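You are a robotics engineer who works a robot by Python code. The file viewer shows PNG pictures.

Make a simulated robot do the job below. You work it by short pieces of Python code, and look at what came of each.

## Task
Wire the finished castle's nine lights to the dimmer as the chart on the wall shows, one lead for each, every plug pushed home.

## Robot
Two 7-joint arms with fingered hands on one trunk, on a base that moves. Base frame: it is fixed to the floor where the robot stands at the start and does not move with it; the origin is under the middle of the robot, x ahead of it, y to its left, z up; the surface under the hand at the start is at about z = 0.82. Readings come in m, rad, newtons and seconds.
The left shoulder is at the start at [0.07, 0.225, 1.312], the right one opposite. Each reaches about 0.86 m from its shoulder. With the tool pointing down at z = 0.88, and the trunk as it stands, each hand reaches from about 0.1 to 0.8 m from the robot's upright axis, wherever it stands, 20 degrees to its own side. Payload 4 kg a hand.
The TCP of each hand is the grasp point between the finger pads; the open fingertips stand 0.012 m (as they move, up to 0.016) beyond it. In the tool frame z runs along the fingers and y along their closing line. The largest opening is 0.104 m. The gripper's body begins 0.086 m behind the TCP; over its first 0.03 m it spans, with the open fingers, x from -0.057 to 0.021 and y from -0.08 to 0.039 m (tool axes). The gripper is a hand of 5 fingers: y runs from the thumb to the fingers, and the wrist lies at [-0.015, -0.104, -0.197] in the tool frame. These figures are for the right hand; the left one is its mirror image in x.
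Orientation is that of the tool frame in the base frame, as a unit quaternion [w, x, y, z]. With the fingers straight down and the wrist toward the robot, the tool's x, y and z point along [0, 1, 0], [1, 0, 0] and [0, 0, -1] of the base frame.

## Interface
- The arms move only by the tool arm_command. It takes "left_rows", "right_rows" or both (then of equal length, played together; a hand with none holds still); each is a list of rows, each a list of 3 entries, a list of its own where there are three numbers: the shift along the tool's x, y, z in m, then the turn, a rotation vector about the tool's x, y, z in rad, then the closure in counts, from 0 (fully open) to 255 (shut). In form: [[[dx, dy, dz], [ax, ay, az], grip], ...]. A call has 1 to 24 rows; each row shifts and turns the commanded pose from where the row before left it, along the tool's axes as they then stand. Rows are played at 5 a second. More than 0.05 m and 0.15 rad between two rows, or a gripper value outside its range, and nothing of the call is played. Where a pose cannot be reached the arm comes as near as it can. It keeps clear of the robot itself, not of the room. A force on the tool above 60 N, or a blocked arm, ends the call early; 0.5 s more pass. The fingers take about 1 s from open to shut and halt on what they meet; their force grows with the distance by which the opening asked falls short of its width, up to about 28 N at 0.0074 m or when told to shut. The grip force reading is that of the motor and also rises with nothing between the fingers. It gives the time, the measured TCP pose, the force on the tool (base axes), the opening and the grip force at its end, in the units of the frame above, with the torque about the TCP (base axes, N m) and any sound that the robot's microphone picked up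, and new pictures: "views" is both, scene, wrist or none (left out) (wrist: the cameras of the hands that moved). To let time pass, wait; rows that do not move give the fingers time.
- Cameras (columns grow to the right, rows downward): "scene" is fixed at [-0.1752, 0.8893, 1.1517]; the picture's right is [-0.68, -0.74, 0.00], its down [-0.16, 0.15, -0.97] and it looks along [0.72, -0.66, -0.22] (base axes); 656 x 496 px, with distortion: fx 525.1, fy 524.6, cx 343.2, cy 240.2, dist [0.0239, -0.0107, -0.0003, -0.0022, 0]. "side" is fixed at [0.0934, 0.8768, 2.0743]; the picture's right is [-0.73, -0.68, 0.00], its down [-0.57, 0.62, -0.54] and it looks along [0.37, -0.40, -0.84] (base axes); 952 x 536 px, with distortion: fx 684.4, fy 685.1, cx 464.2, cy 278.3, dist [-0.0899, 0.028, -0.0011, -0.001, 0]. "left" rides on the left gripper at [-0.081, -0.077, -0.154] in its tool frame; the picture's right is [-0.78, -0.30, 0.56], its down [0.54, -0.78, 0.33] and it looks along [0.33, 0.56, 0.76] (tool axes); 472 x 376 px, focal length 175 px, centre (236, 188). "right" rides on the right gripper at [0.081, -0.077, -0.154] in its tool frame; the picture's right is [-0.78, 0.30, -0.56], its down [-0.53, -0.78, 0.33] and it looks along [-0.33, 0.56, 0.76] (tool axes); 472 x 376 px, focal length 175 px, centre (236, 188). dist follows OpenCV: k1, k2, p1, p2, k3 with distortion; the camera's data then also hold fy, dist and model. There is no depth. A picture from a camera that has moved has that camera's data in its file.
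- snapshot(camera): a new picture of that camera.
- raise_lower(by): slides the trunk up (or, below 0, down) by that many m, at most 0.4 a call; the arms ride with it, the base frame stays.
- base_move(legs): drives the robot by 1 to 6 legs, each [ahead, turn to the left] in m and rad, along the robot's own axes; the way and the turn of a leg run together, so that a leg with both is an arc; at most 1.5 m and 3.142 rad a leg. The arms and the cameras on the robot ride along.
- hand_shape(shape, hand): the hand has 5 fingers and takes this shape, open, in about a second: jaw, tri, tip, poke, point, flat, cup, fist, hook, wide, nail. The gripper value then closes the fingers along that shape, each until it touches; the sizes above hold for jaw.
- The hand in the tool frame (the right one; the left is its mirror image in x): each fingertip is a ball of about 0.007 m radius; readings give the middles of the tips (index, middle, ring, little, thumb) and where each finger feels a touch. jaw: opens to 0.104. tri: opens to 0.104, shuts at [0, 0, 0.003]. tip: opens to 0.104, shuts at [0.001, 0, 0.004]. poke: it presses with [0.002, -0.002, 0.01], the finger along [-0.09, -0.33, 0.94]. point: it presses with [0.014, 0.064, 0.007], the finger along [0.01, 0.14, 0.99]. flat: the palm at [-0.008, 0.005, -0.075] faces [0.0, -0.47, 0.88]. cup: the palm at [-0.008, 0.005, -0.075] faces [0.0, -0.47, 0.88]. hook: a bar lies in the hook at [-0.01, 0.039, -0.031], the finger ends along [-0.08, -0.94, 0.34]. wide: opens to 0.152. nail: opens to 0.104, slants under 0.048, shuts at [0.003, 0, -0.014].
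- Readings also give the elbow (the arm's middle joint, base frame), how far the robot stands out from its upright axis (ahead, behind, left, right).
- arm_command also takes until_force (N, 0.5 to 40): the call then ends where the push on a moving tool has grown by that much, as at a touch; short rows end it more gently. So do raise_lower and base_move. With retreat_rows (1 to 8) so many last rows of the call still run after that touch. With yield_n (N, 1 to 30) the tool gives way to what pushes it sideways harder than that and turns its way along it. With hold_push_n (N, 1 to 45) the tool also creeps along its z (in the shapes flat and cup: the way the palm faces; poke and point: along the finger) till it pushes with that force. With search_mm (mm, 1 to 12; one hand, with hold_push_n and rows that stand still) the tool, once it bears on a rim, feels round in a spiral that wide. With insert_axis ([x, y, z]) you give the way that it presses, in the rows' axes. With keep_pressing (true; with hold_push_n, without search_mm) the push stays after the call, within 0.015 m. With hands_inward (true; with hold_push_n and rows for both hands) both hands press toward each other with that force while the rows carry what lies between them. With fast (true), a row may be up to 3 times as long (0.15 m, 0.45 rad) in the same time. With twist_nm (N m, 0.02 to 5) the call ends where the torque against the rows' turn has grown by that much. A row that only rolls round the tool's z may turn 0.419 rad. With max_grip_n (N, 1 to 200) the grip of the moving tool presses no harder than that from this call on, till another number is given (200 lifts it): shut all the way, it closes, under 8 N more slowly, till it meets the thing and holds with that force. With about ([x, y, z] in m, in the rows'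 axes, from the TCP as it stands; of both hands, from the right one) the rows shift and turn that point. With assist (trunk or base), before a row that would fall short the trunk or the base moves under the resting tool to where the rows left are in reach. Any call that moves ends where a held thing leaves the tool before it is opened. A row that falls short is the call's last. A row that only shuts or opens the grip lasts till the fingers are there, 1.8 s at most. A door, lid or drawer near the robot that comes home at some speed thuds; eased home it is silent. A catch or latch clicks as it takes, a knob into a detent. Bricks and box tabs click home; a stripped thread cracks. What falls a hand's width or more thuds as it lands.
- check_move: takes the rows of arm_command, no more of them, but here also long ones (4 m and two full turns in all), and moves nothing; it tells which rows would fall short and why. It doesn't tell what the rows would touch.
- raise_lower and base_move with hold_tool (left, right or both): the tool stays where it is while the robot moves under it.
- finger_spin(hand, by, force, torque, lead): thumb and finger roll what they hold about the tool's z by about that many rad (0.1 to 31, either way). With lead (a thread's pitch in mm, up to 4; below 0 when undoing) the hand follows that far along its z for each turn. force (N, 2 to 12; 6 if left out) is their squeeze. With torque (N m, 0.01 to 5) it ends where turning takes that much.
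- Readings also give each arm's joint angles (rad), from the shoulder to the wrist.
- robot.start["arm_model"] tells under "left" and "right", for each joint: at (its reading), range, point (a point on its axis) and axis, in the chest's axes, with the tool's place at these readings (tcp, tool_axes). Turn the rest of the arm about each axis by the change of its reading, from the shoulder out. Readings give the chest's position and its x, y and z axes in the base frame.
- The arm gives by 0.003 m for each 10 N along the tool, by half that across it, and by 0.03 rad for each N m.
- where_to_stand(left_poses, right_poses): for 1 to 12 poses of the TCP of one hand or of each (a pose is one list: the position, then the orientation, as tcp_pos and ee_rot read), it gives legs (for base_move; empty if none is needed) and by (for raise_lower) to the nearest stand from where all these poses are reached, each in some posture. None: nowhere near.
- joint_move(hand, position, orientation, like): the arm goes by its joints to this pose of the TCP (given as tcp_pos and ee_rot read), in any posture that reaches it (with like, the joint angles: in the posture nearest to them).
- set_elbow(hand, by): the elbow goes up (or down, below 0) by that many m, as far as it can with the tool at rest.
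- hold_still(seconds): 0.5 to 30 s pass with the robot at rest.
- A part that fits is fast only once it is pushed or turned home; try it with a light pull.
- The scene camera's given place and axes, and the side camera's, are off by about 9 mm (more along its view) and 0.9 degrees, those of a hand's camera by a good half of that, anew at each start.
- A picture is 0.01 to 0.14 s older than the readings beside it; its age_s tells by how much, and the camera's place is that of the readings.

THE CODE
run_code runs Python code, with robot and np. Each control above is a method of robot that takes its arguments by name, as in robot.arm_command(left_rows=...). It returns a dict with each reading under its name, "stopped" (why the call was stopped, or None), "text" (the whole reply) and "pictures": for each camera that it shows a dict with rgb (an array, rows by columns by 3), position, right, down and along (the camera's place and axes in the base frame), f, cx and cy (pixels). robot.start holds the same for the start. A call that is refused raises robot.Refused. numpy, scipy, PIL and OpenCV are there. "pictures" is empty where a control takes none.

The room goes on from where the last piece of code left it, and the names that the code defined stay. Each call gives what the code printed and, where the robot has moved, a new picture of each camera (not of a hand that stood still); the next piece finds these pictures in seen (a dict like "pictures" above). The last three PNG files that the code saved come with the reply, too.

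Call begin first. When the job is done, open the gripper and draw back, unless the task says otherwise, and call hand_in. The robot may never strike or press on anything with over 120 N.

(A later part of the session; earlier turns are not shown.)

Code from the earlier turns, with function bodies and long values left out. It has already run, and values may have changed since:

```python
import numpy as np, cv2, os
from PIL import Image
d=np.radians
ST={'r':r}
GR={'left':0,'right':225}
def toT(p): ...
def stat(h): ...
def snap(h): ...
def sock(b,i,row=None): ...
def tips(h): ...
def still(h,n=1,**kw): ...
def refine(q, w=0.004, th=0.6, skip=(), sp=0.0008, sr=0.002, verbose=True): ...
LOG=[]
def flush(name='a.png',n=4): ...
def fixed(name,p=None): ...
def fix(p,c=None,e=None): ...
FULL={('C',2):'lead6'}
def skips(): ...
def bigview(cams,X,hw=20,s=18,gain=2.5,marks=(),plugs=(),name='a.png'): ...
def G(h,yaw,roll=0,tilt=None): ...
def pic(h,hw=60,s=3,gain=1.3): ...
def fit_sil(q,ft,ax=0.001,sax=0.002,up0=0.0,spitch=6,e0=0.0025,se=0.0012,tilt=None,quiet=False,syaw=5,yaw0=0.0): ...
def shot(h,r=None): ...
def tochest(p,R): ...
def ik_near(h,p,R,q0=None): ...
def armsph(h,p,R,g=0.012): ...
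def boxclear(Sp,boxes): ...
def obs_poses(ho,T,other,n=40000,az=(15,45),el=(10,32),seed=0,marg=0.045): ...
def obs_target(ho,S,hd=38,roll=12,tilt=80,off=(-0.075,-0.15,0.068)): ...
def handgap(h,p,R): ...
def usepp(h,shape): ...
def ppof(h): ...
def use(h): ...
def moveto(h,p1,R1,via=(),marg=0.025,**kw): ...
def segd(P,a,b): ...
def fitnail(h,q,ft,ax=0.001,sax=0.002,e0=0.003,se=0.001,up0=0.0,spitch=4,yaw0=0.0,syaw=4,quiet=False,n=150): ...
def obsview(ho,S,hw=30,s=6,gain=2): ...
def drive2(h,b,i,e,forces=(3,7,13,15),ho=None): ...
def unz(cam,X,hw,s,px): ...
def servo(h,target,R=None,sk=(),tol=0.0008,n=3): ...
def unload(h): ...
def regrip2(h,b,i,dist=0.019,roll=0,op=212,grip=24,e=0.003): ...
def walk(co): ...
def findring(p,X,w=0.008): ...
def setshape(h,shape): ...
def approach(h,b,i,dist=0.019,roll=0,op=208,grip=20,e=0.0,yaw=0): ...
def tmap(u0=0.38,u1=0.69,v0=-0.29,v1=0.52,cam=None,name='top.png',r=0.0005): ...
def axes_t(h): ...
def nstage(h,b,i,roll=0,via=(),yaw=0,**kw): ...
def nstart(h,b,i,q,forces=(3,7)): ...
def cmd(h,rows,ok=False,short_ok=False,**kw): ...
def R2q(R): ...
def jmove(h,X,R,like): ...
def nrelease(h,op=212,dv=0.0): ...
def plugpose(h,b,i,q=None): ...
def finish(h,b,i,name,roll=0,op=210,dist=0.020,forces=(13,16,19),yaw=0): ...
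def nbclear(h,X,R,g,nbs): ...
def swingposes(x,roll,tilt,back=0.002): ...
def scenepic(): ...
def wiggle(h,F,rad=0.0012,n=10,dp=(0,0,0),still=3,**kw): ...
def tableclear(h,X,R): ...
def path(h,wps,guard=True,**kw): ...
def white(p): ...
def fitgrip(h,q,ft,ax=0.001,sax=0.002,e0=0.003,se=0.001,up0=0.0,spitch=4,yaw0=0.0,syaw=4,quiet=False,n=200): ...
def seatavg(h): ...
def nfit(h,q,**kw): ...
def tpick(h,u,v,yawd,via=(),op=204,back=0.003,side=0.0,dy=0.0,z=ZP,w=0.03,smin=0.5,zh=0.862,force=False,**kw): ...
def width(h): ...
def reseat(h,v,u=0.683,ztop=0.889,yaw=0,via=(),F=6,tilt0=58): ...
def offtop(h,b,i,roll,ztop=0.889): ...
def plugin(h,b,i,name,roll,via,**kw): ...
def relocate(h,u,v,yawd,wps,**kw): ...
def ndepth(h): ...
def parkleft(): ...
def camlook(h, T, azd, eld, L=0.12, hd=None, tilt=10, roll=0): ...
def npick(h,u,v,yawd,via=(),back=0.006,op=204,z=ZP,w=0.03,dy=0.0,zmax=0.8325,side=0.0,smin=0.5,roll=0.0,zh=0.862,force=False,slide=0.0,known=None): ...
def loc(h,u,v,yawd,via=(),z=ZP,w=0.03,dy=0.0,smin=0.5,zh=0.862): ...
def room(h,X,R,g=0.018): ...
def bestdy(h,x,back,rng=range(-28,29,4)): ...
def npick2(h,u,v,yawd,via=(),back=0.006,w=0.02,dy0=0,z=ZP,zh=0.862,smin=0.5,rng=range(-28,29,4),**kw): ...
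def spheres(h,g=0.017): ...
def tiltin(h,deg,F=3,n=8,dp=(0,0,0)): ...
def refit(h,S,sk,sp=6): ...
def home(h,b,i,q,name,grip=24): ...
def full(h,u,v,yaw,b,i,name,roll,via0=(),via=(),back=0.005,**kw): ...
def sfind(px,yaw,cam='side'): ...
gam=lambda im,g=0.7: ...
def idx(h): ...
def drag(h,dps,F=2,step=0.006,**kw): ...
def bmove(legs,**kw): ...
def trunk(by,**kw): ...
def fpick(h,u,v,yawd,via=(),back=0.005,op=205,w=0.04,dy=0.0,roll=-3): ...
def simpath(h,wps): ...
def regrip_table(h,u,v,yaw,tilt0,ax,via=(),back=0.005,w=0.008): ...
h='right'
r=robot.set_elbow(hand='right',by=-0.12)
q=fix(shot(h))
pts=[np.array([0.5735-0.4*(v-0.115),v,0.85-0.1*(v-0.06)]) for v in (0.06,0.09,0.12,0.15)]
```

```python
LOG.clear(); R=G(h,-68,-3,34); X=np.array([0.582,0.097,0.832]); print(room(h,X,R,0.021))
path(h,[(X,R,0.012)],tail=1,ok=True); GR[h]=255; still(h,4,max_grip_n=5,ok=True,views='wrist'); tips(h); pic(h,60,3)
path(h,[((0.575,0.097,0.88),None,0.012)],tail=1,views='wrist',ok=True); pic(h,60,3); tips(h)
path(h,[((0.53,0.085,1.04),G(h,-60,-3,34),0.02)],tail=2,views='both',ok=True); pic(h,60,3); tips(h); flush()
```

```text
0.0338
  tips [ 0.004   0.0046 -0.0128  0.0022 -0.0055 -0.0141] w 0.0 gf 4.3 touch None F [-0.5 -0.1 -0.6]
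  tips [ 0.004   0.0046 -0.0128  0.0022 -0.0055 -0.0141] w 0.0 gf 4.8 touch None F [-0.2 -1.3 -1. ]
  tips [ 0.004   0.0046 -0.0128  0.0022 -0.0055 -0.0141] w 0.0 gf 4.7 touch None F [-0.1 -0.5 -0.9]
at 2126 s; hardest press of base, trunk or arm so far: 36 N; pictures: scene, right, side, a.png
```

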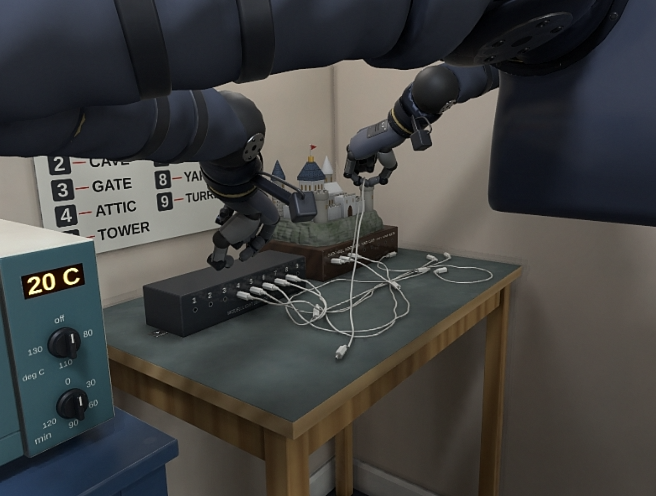

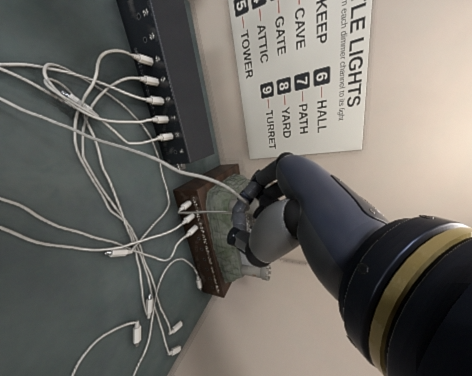

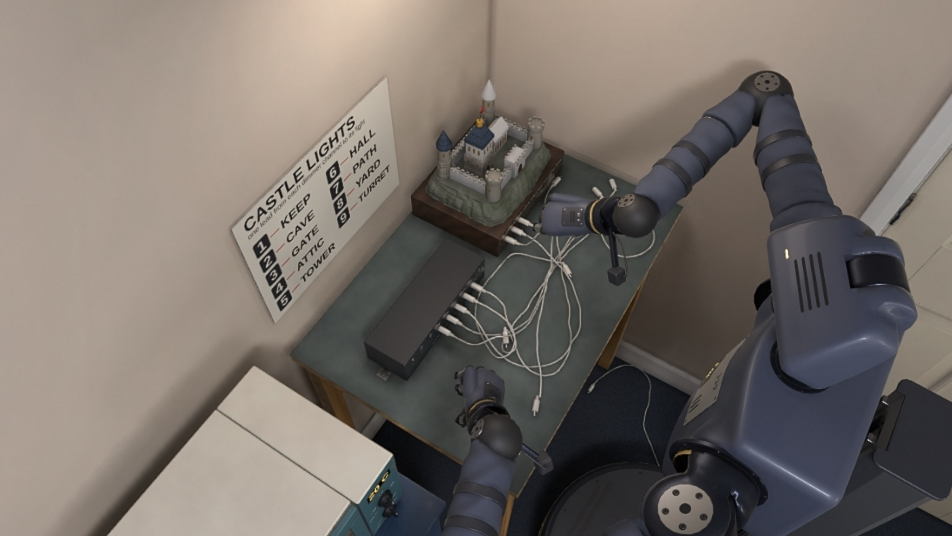

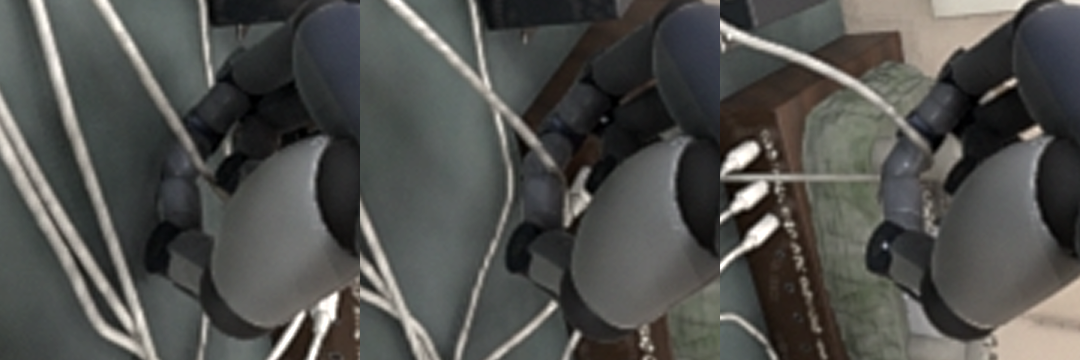

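```python
h='right'; path(h,[((0.555,0.05,1.01),G(h,-35,-3,34),0.02)],tail=1,ok=True); stat(h)
x,s=sfind((536,406),110)
h='left'; TILT=d(37); LOG.clear(); yw=np.degrees(x[2])
if s>0.4:
    ok=npick2(h,x[0],x[1],yw,via=[((0.47,0.40,0.92),G(h,yw/2,0,32))],back=0.006,roll=-3,op=205,w=0.02); print(ok)
stat(h); flush()
```

```text
right p [0.5616 0.0414 1.    ] F [ 0.6 -0.1 -0.9] w 0.0 gf 4.8 elb [ 0.216 -0.211  1.268] q [ 1.83  1.23 -2.15  2.18  0.64 -0.58  0.27]
side fit [0.421  0.3288] 106 0.04
left p [0.5081 0.4521 0.9688] F [-0.  -0.2  0.5] w 0.0213 gf 0.0 elb [0.297 0.83  1.186] q [ 1.18  1.12 -1.54  2.34  0.69 -0.77 -0.04]
at 2133 s; hardest press of base, trunk or arm so far: 36 N; pictures: scene, right, side
```

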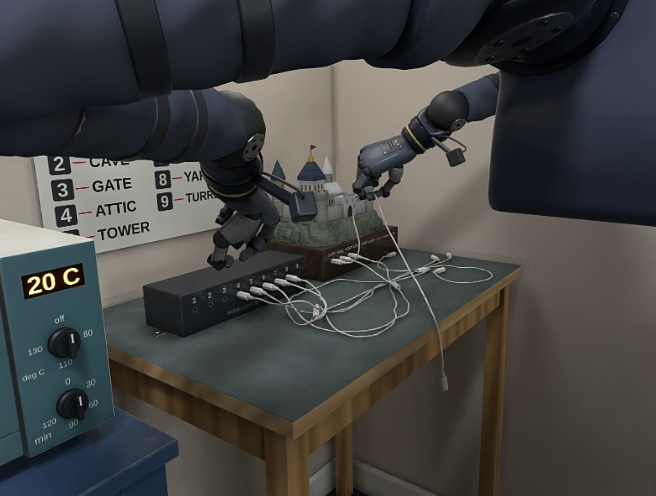

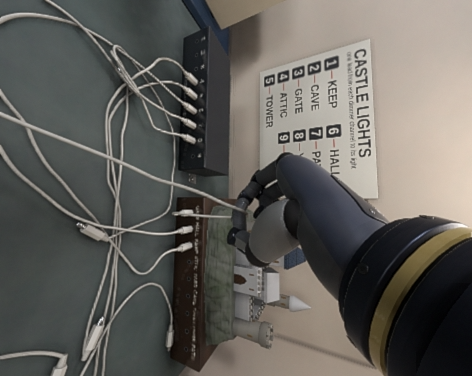

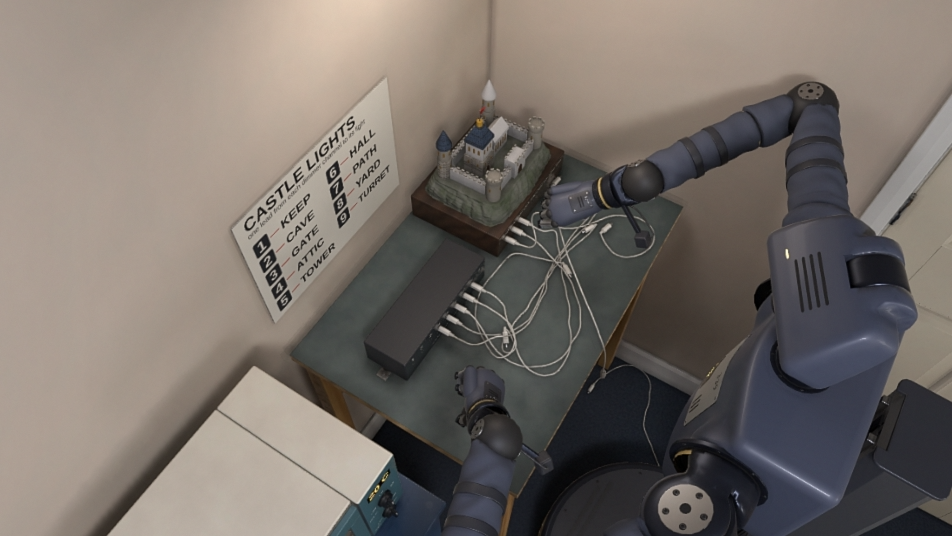

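```python
h='right'; use(h)
path(h,[((0.555,0.06,1.13),G(h,-45,-3,34),0.02),((0.555,0.10,1.125),G(h,-78,-3,34),0.012)],tail=3,ok=True,views='scene'); im1=ST['r']['pictures']['scene']['rgb']
path(h,[((0.555,0.11,1.045),None,0.012)],tail=2,ok=True,views='both'); stat(h)
Image.fromarray(im1).save('a.png')
```

```text
>> heard pop
right p [0.5564 0.1004 1.0376] F [-0.1  0.  -0.7] w 0.0 gf 5.7 elb [ 0.353 -0.11   1.319] q [ 1.88  0.69 -2.07  2.2   0.74 -1.5   1.2 ]
at 2145 s; hardest press of base, trunk or arm so far: 36 N; pictures: scene, right, side, a.png
```

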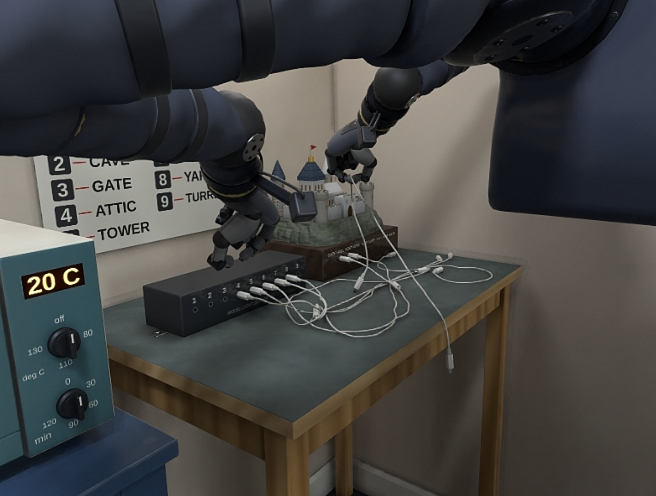

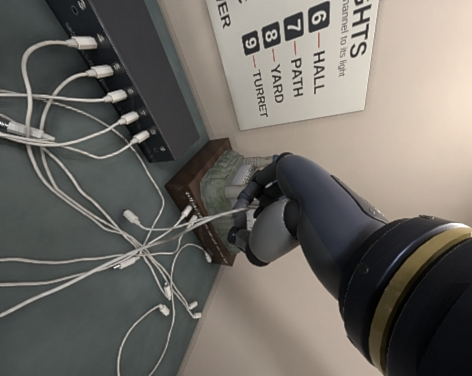

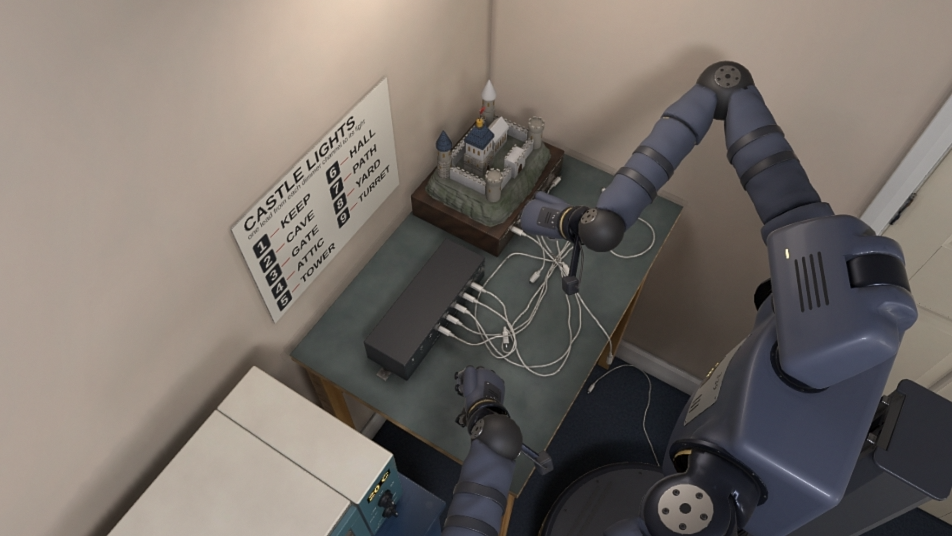

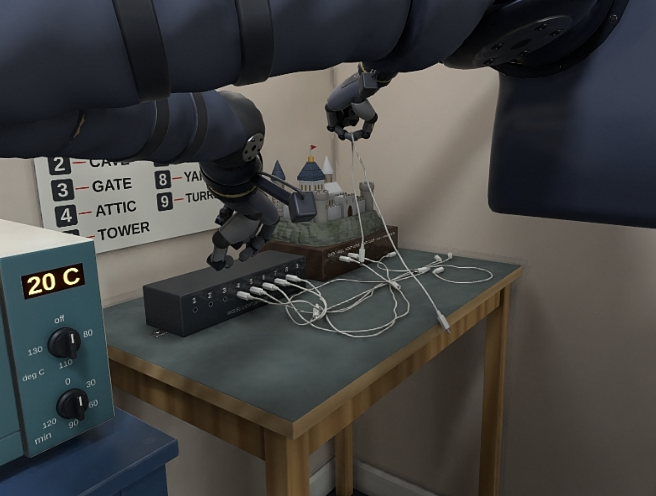

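```python
FULL.pop(('C',1)); h='right'; use(h)
q=refine(fix(shot(h)) if h in ST['r']['pictures'] else fix(snap(h)),skip=skips(),sp=0.002,sr=0.002)
sd=fixed('side',toT(seen['side'])); sc=fixed('scene',toT(seen['scene']))
bigview([sc],sock('C',4),hw=50,s=8,gain=1.6,marks=[sock('C',i) for i in range(1,10)],name='b.png')
path(h,[((0.55,0.10,1.12),G(h,-78,-3,42),0.02),((0.56,0.13,1.25),G(h,-75,-3,55),0.02)],tail=3,ok=True,views='both'); stat(h)
```

```text
rings [('D', 3)] shift mm [-0.9 -0.2 -0.8] res 0.01
right p [0.5663 0.1197 1.241 ] F [-0.2  0.4 -0.2] w 0.0 gf 4.7 elb [ 0.339 -0.052  1.429] q [ 2.25  0.5  -1.91  2.08  1.05 -1.75  0.81]
at 2154 s; hardest press of base, trunk or arm so far: 36 N; pictures: scene, right, side, b.png
```

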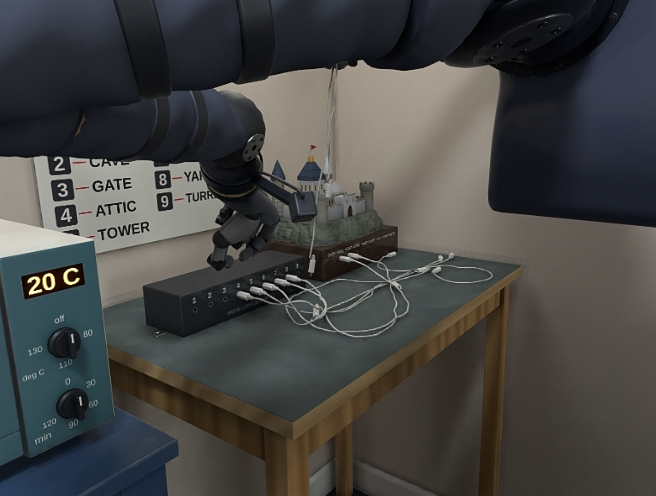

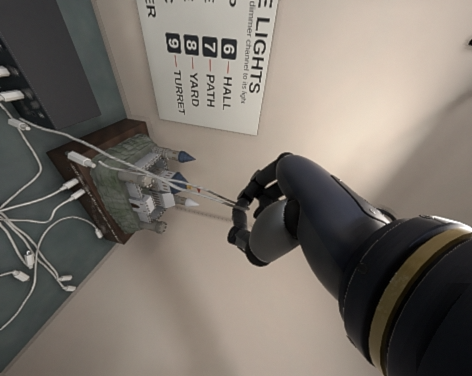

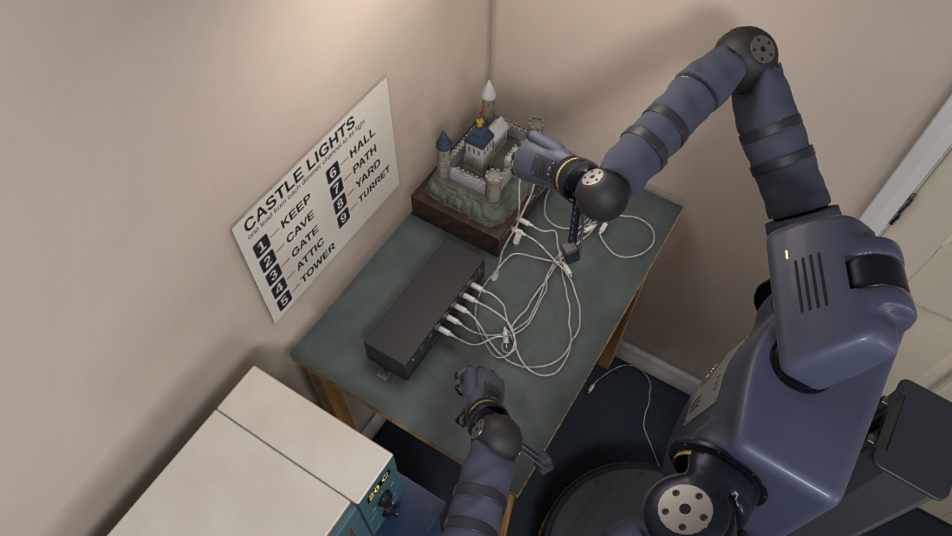

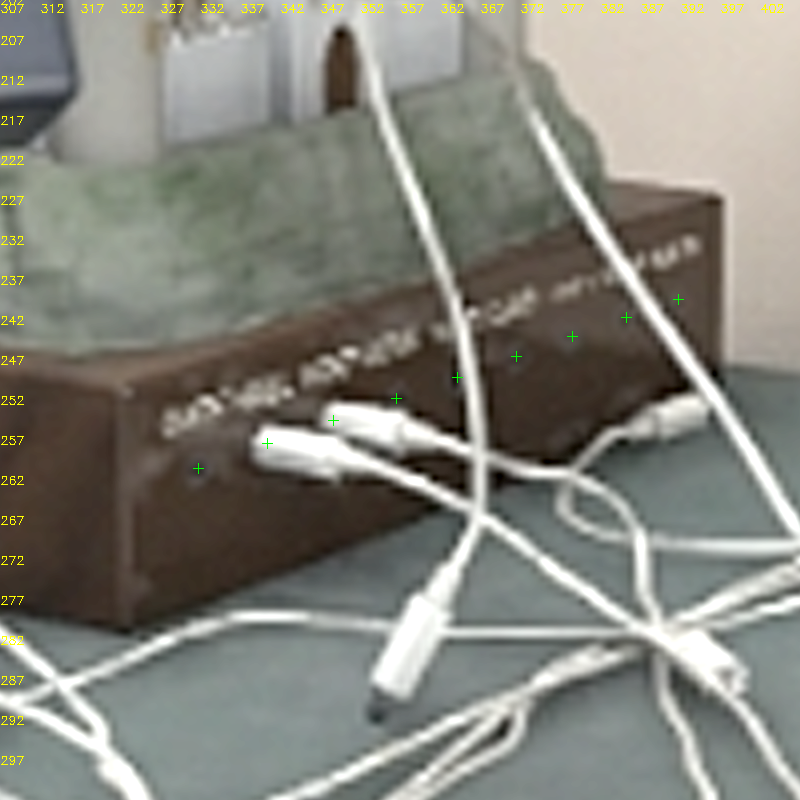

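```python
h='left'; path(h,[((0.47,0.62,1.10),G(h,15,0,35),0.04)],tail=0,short_ok=True); stat(h)
h='right'; use(h)
Wp=[((0.56,0.28,1.25),G(h,-45,-3,55),0.025),((0.55,0.40,1.235),G(h,-20,-3,55),0.02)]; simpath(h,[w[:2] for w in Wp])
path(h,Wp,tail=10,ok=True,views='scene'); im1=ST['r']['pictures']['scene']['rgb']
path(h,[((0.55,0.385,1.195),None,0.012),((0.57,0.26,1.135),G(h,-45,-3,48),0.02),((0.585,0.125,1.095),G(h,-55,-3,42),0.02)],tail=6,ok=True,views='both'); stat(h)
Image.fromarray(im1).save('a.png')
```

```text
left p [0.4846 0.6226 1.0941] F [ 0.  -0.5  0. ] w 0.0213 gf 0.0 elb [0.108 0.878 1.258] q [ 1.41  1.76 -1.35  2.39  1.61 -0.74 -0.82]
right [ 2.21  0.33 -1.78  2.08  0.98 -1.47  0.68] 0.0 elb [ 0.36 -0.    1.43]
right [ 2.13  0.2  -1.73  2.    0.87 -1.16  0.53] 0.0 elb [0.39 0.04 1.42]
right p [0.5947 0.1159 1.0868] F [-0.2 -0.8 -0.3] w 0.0 gf 5.0 elb [ 0.332 -0.128  1.325] q [ 1.94  0.78 -2.02  2.2   0.65 -1.25  0.78]
at 2173 s; hardest press of base, trunk or arm so far: 36 N; pictures: scene, right, left, side, a.png
```

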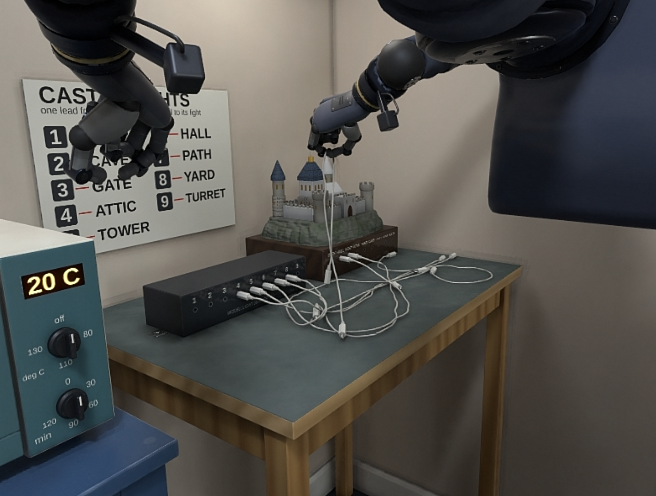

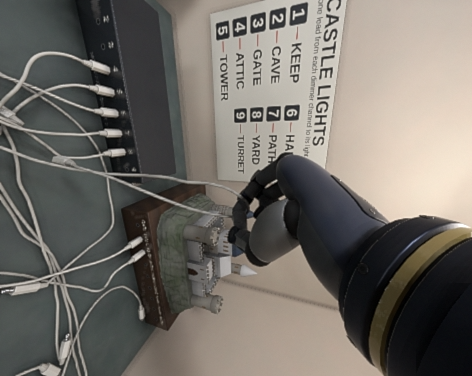

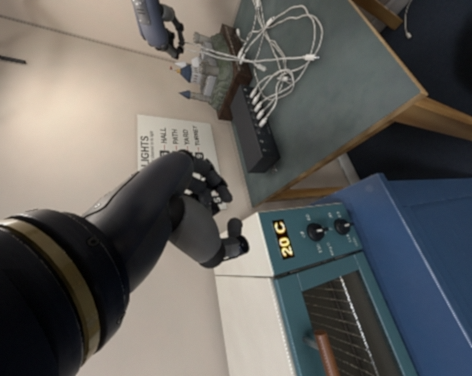

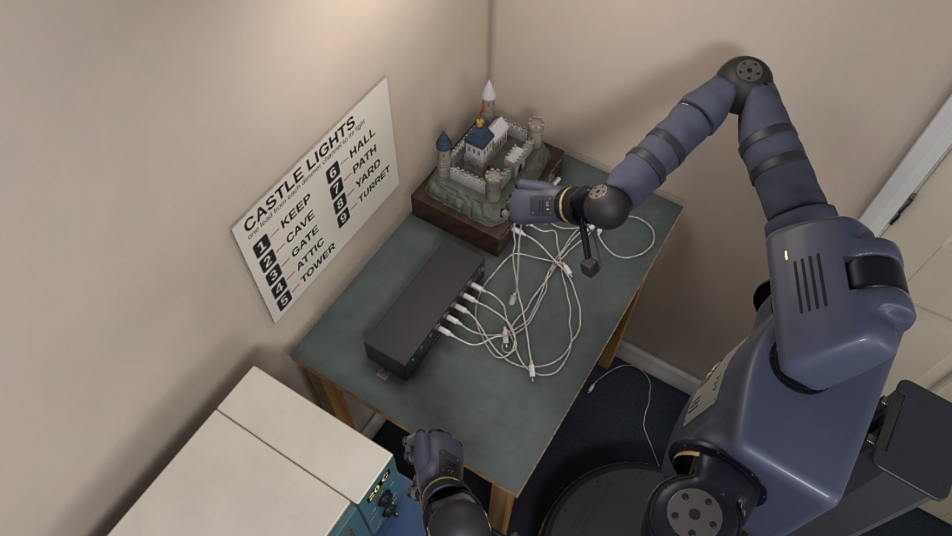

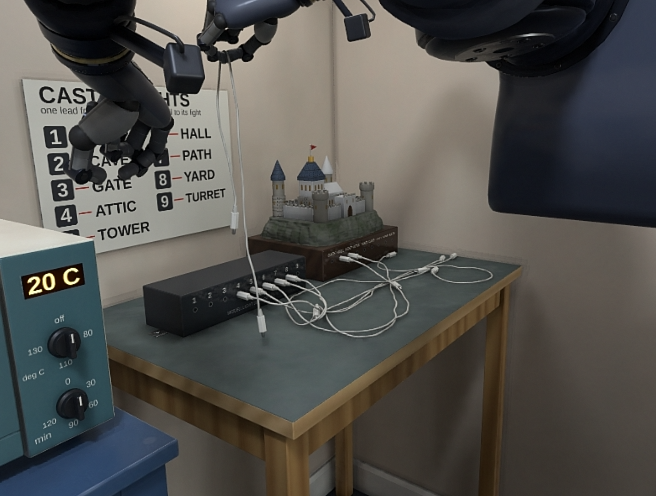

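```python
path(h,[((0.57,0.18,1.24),G(h,-45,-3,52),0.025),((0.585,0.42,1.24),G(h,-25,-3,52),0.02)],tail=8,ok=True)
path(h,[((0.585,0.41,1.19),None,0.012),((0.58,0.37,1.09),G(h,-40,-3,45),0.015),((0.56,0.28,0.98),G(h,-60,-3,40),0.018)],tail=2,ok=True,views='both'); stat(h)
```

```text
right p [0.5665 0.2712 0.9704] F [-0.2 -0.6  0.4] w 0.0 gf 5.1 elb [0.432 0.033 1.261] q [ 1.65  0.2  -2.03  1.97  0.57 -1.54  1.19]
at 2190 s; hardest press of base, trunk or arm so far: 36 N; pictures: scene, right, side
```

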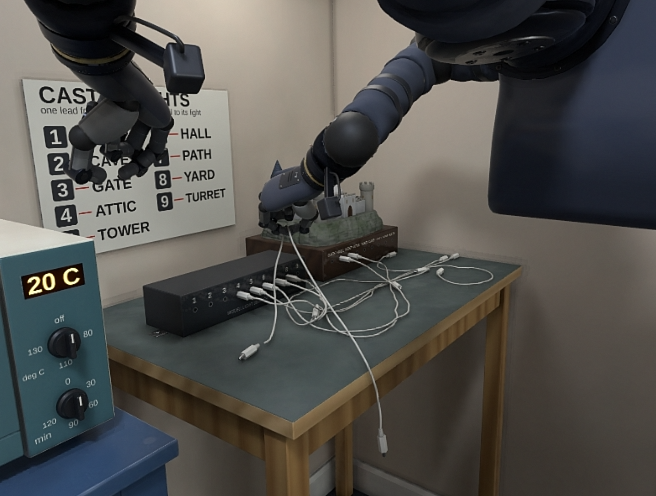

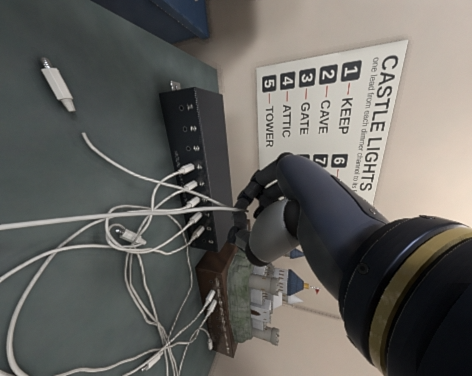

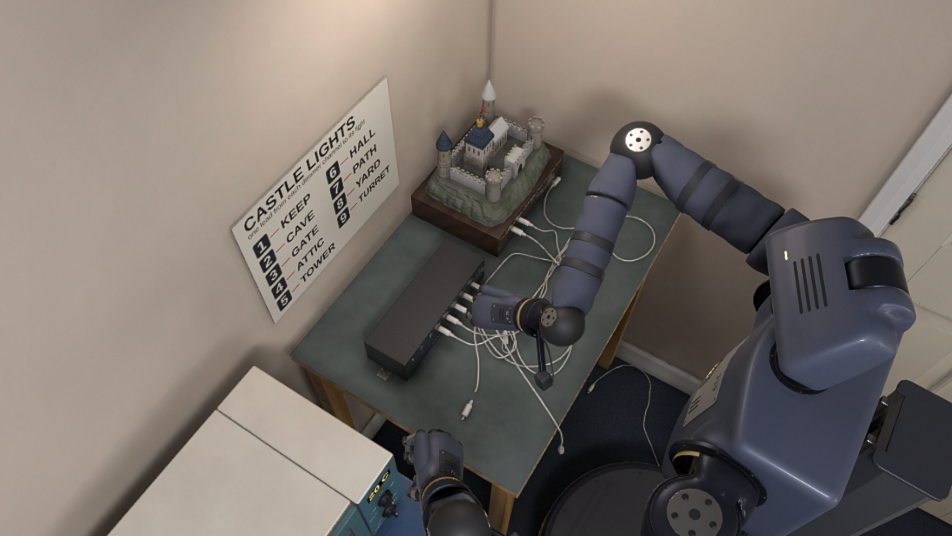

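```python
path(h,[((0.585,0.17,0.97),G(h,-70,-3,38),0.012),((0.59,0.06,0.93),G(h,-70,-3,36),0.012)],tail=2,ok=True,views='both'); stat(h)
tmap(0.33,0.69,-0.15,0.52,r=0.0005)
```

```text
right p [0.5921 0.0524 0.924 ] F [-0.7 -0.4  1. ] w 0.0 gf 4.7 elb [ 0.342 -0.133  1.245] q [ 1.63  0.79 -2.17  2.02  0.36 -1.22  1.12]
at 2201 s; hardest press of base, trunk or arm so far: 36 N; pictures: scene, right, side, top.png
```

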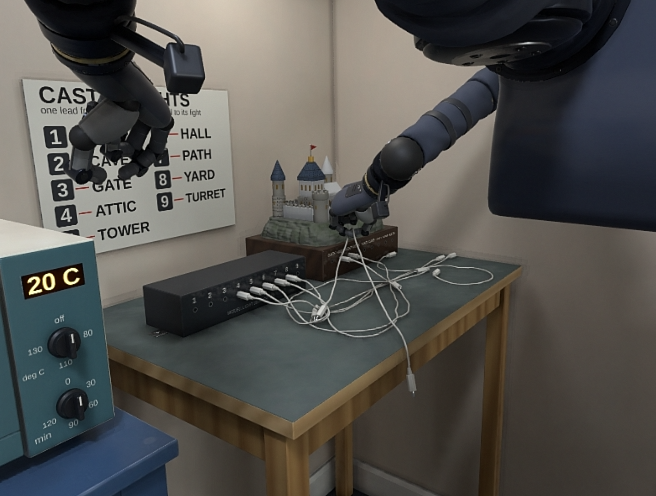

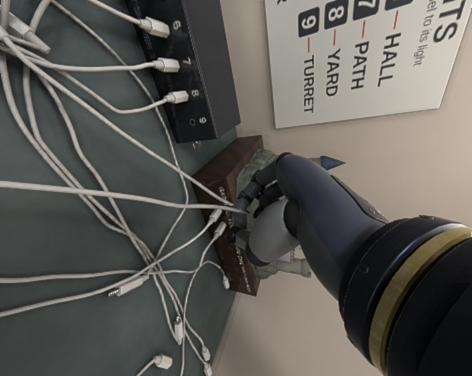

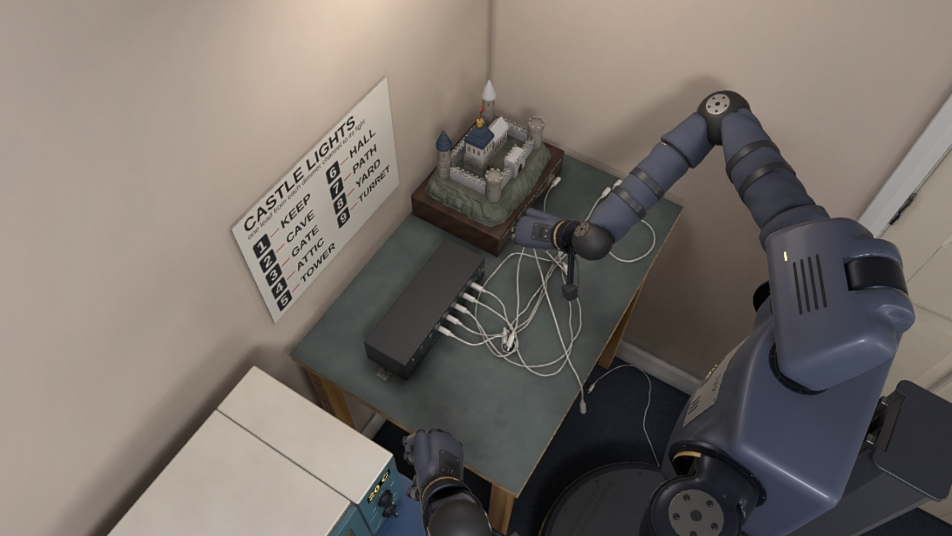

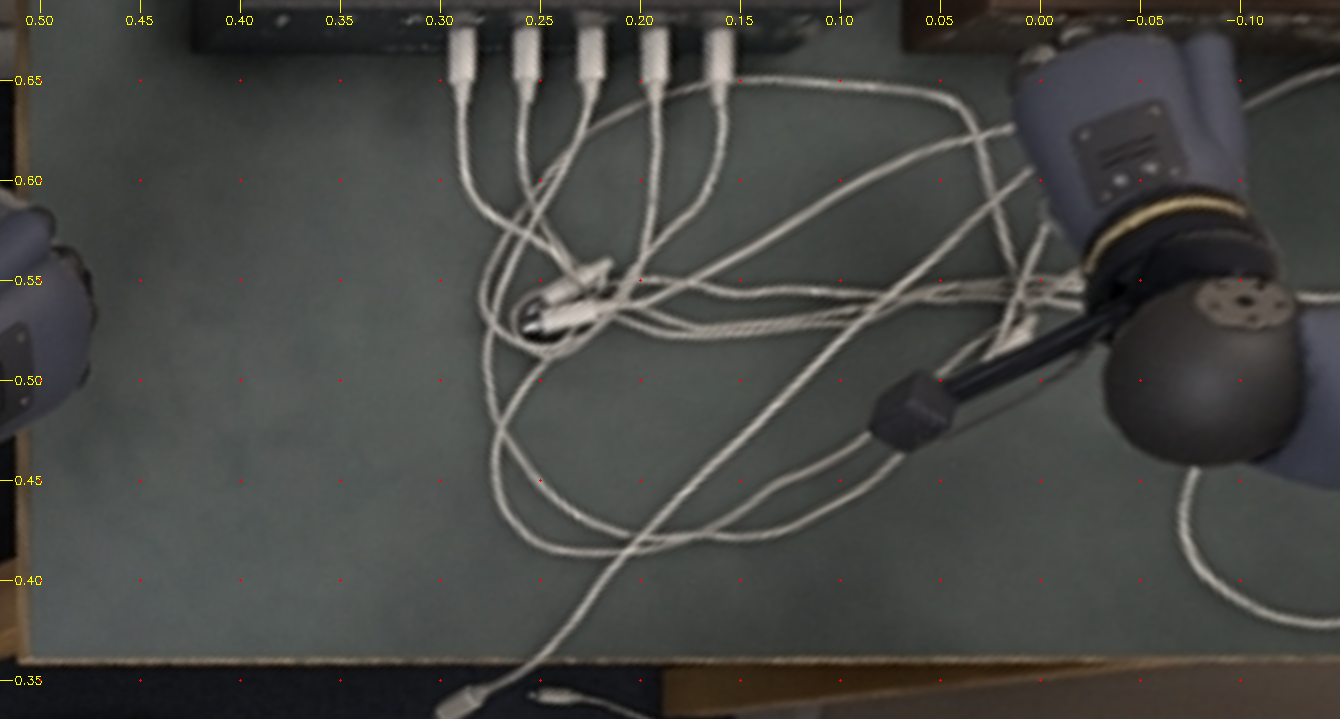

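```python
path(h,[((0.60,-0.01,0.95),G(h,-72,-3,36),0.01),((0.605,-0.075,0.945),G(h,-75,-3,36),0.01)],tail=2,ok=True,views='both'); stat(h)
tmap(0.33,0.69,-0.15,0.52,r=0.0005)
```

```text
right p [ 0.6112 -0.0864  0.9329] F [0.7 0.5 0.7] w 0.0 gf 5.4 elb [ 0.263 -0.194  1.242] q [ 1.63  1.08 -2.13  1.88  0.36 -0.96  0.92]
at 2211 s; hardest press of base, trunk or arm so far: 36 N; pictures: scene, right, side, top.png
```

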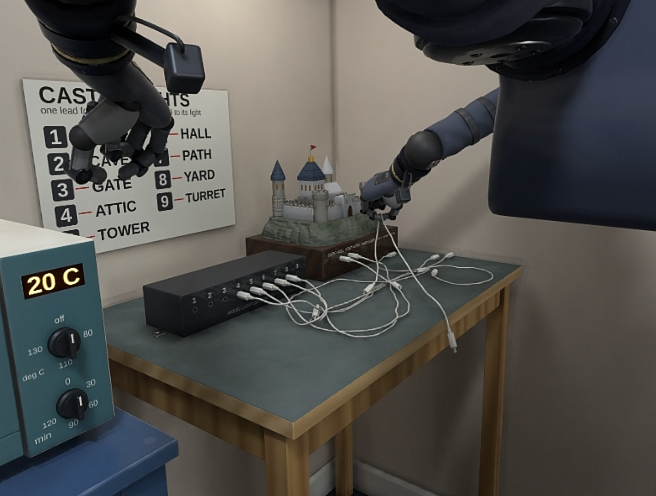

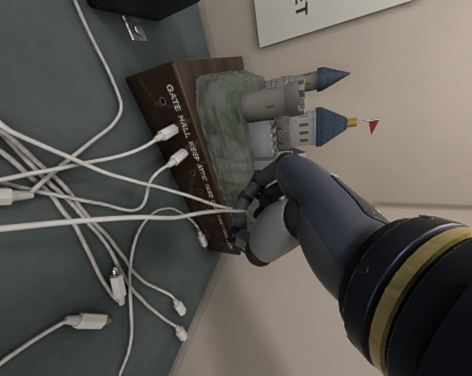

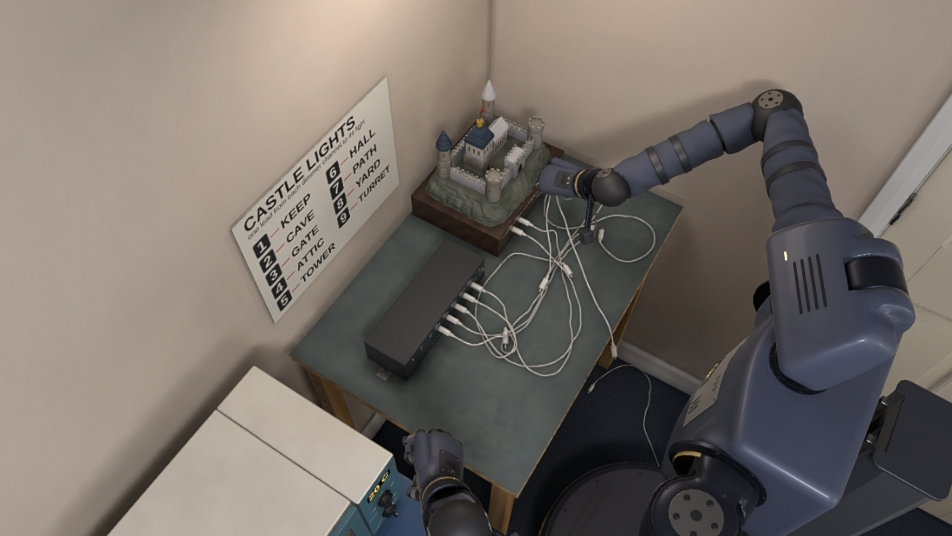

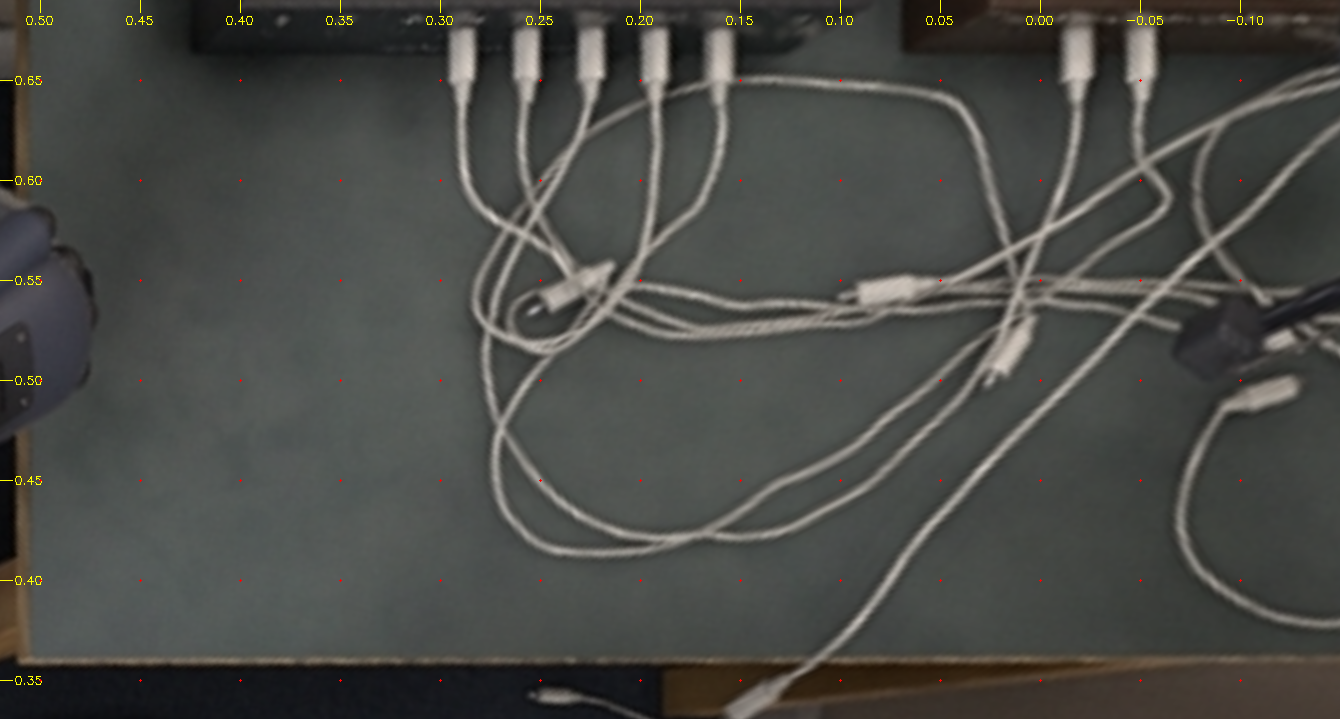

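```python
Wp=[((0.595,-0.08,1.05),G(h,-80,-3,40),0.012),((0.57,-0.06,1.07),G(h,-108,-3,45),0.01),((0.53,0.04,1.05),G(h,-105,-3,45),0.012)]; simpath(h,[w[:2] for w in Wp])
path(h,Wp,tail=3,ok=True,views='both',astep=0.08,short_ok=True); stat(h)
```

```text
right [ 1.85  1.14 -2.06  2.03  0.57 -1.22  0.74] 0.0 elb [ 0.25 -0.2   1.28]
right [ 1.83  0.87 -2.01  1.95  0.75 -1.78  1.08] 0.0 elb [ 0.32 -0.15  1.29]
right [ 1.78  0.65 -2.    2.09  0.86 -1.96  1.34] 0.0 elb [ 0.37 -0.1   1.29]
right p [0.5276 0.0283 1.0427] F [-0.8  0.2 -0.3] w 0.0 gf 5.4 elb [ 0.372 -0.093  1.306] q [ 1.83  0.63 -2.06  2.09  0.89 -1.92  1.37]
at 2223 s; hardest press of base, trunk or arm so far: 36 N; pictures: scene, right, side
```

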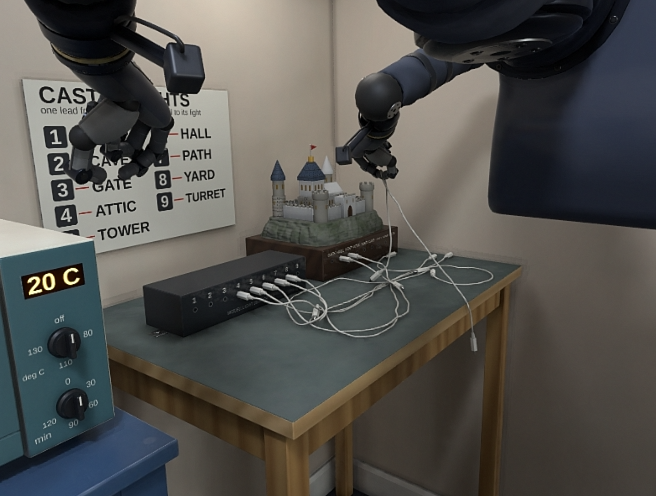

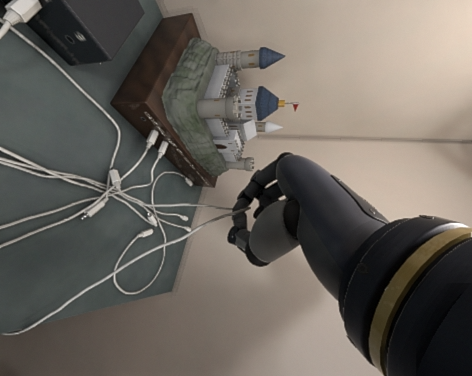

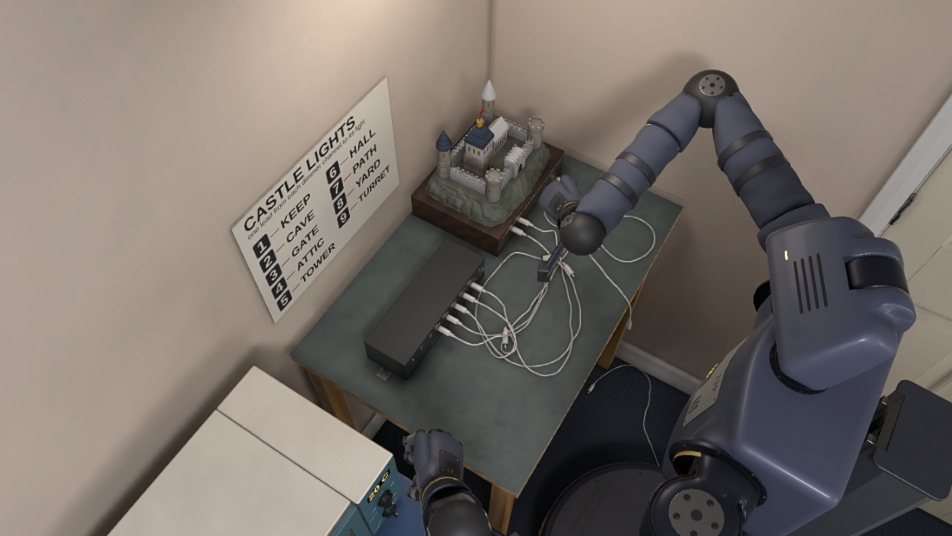

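```python
path(h,[((0.56,0.06,1.16),G(h,-70,-3,50),0.025),((0.57,0.16,1.25),G(h,-45,-3,55),0.025),((0.60,0.36,1.25),G(h,-25,-3,55),0.02),((0.61,0.465,1.235),G(h,-15,-3,55),0.012)],tail=14,ok=True,views='scene'); im1=ST['r']['pictures']['scene']['rgb']
path(h,[((0.61,0.46,1.205),None,0.01),((0.61,0.40,1.18),G(h,-22,-3,53),0.012),((0.61,0.32,1.145),G(h,-35,-3,50),0.012),((0.605,0.235,1.08),G(h,-48,-3,45),0.012)],tail=3,ok=True,views='both'); stat(h)
Image.fromarray(im1).save('a.png')
```

```text
right p [0.6134 0.2243 1.0722] F [0.3 0.6 0.3] w 0.0 gf 5.3 elb [ 0.395 -0.044  1.322] q [ 1.86  0.45 -1.97  2.06  0.62 -1.31  0.84]
at 2247 s; hardest press of base, trunk or arm so far: 36 N; pictures: scene, right, side, a.png
```

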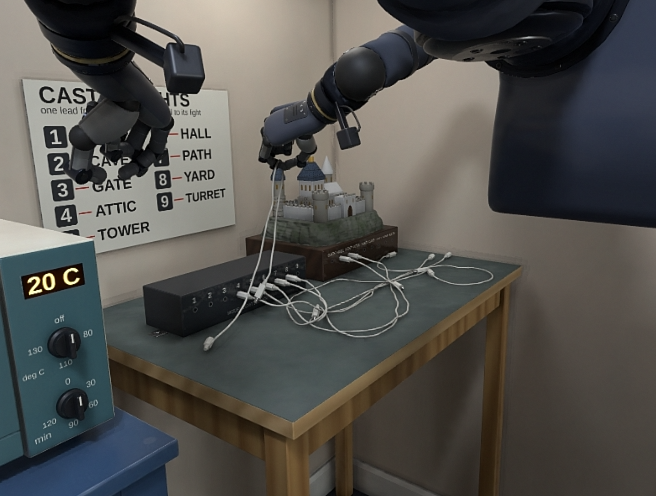

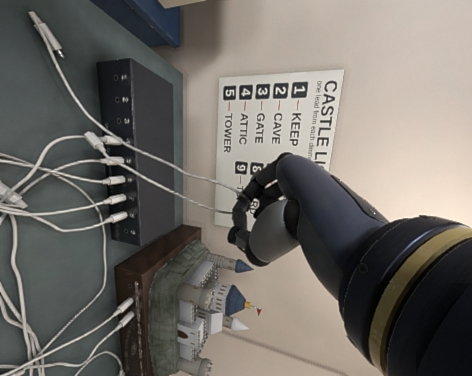

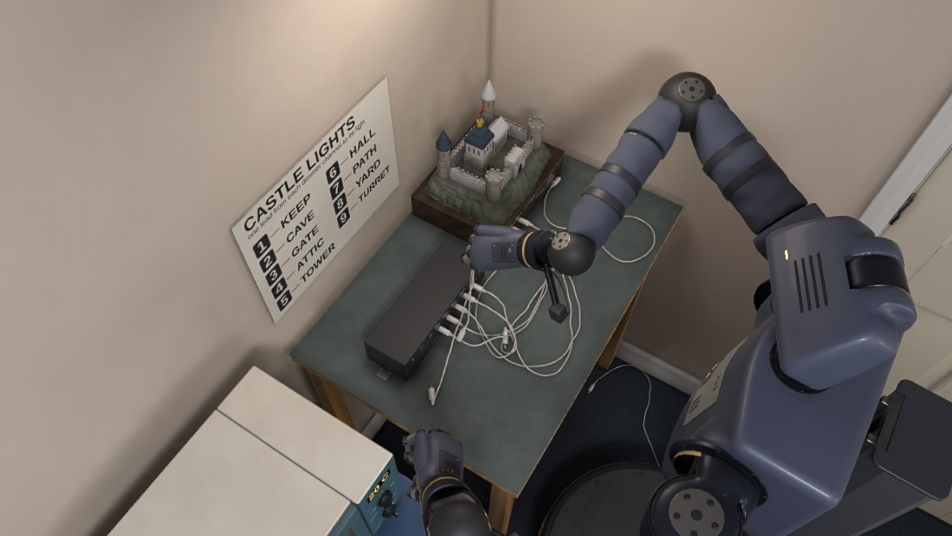

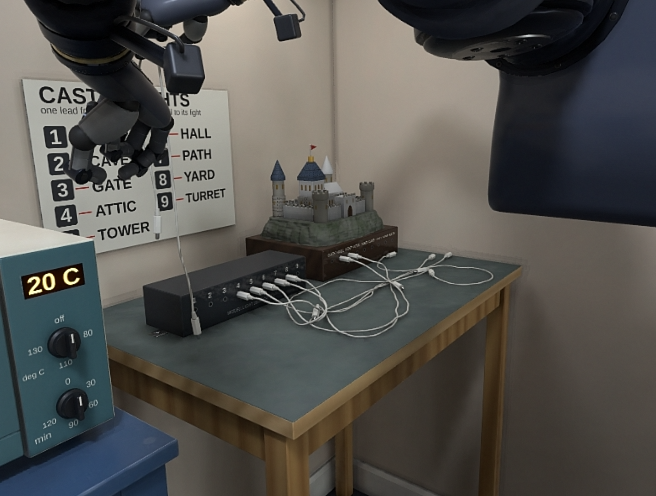

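```python
path(h,[((0.595,0.20,1.10),G(h,-45,-3,45),0.01),((0.59,0.15,1.095),G(h,-35,-3,45),0.01)],tail=3,ok=True,views='both'); stat(h)
sd=fixed('side',toT(robot.snapshot(camera='side')['pictures']['side'])); tmap(0.43,0.69,0.05,0.52,cam=sd,r=0.0004)
```

```text
right p [0.6009 0.146  1.0856] F [-0.  -0.6 -0.9] w 0.0 gf 5.2 elb [ 0.314 -0.144  1.322] q [ 1.95  0.84 -2.06  2.21  0.56 -0.94  0.57]
at 2256 s; hardest press of base, trunk or arm so far: 36 N; pictures: scene, right, side, top.png
```

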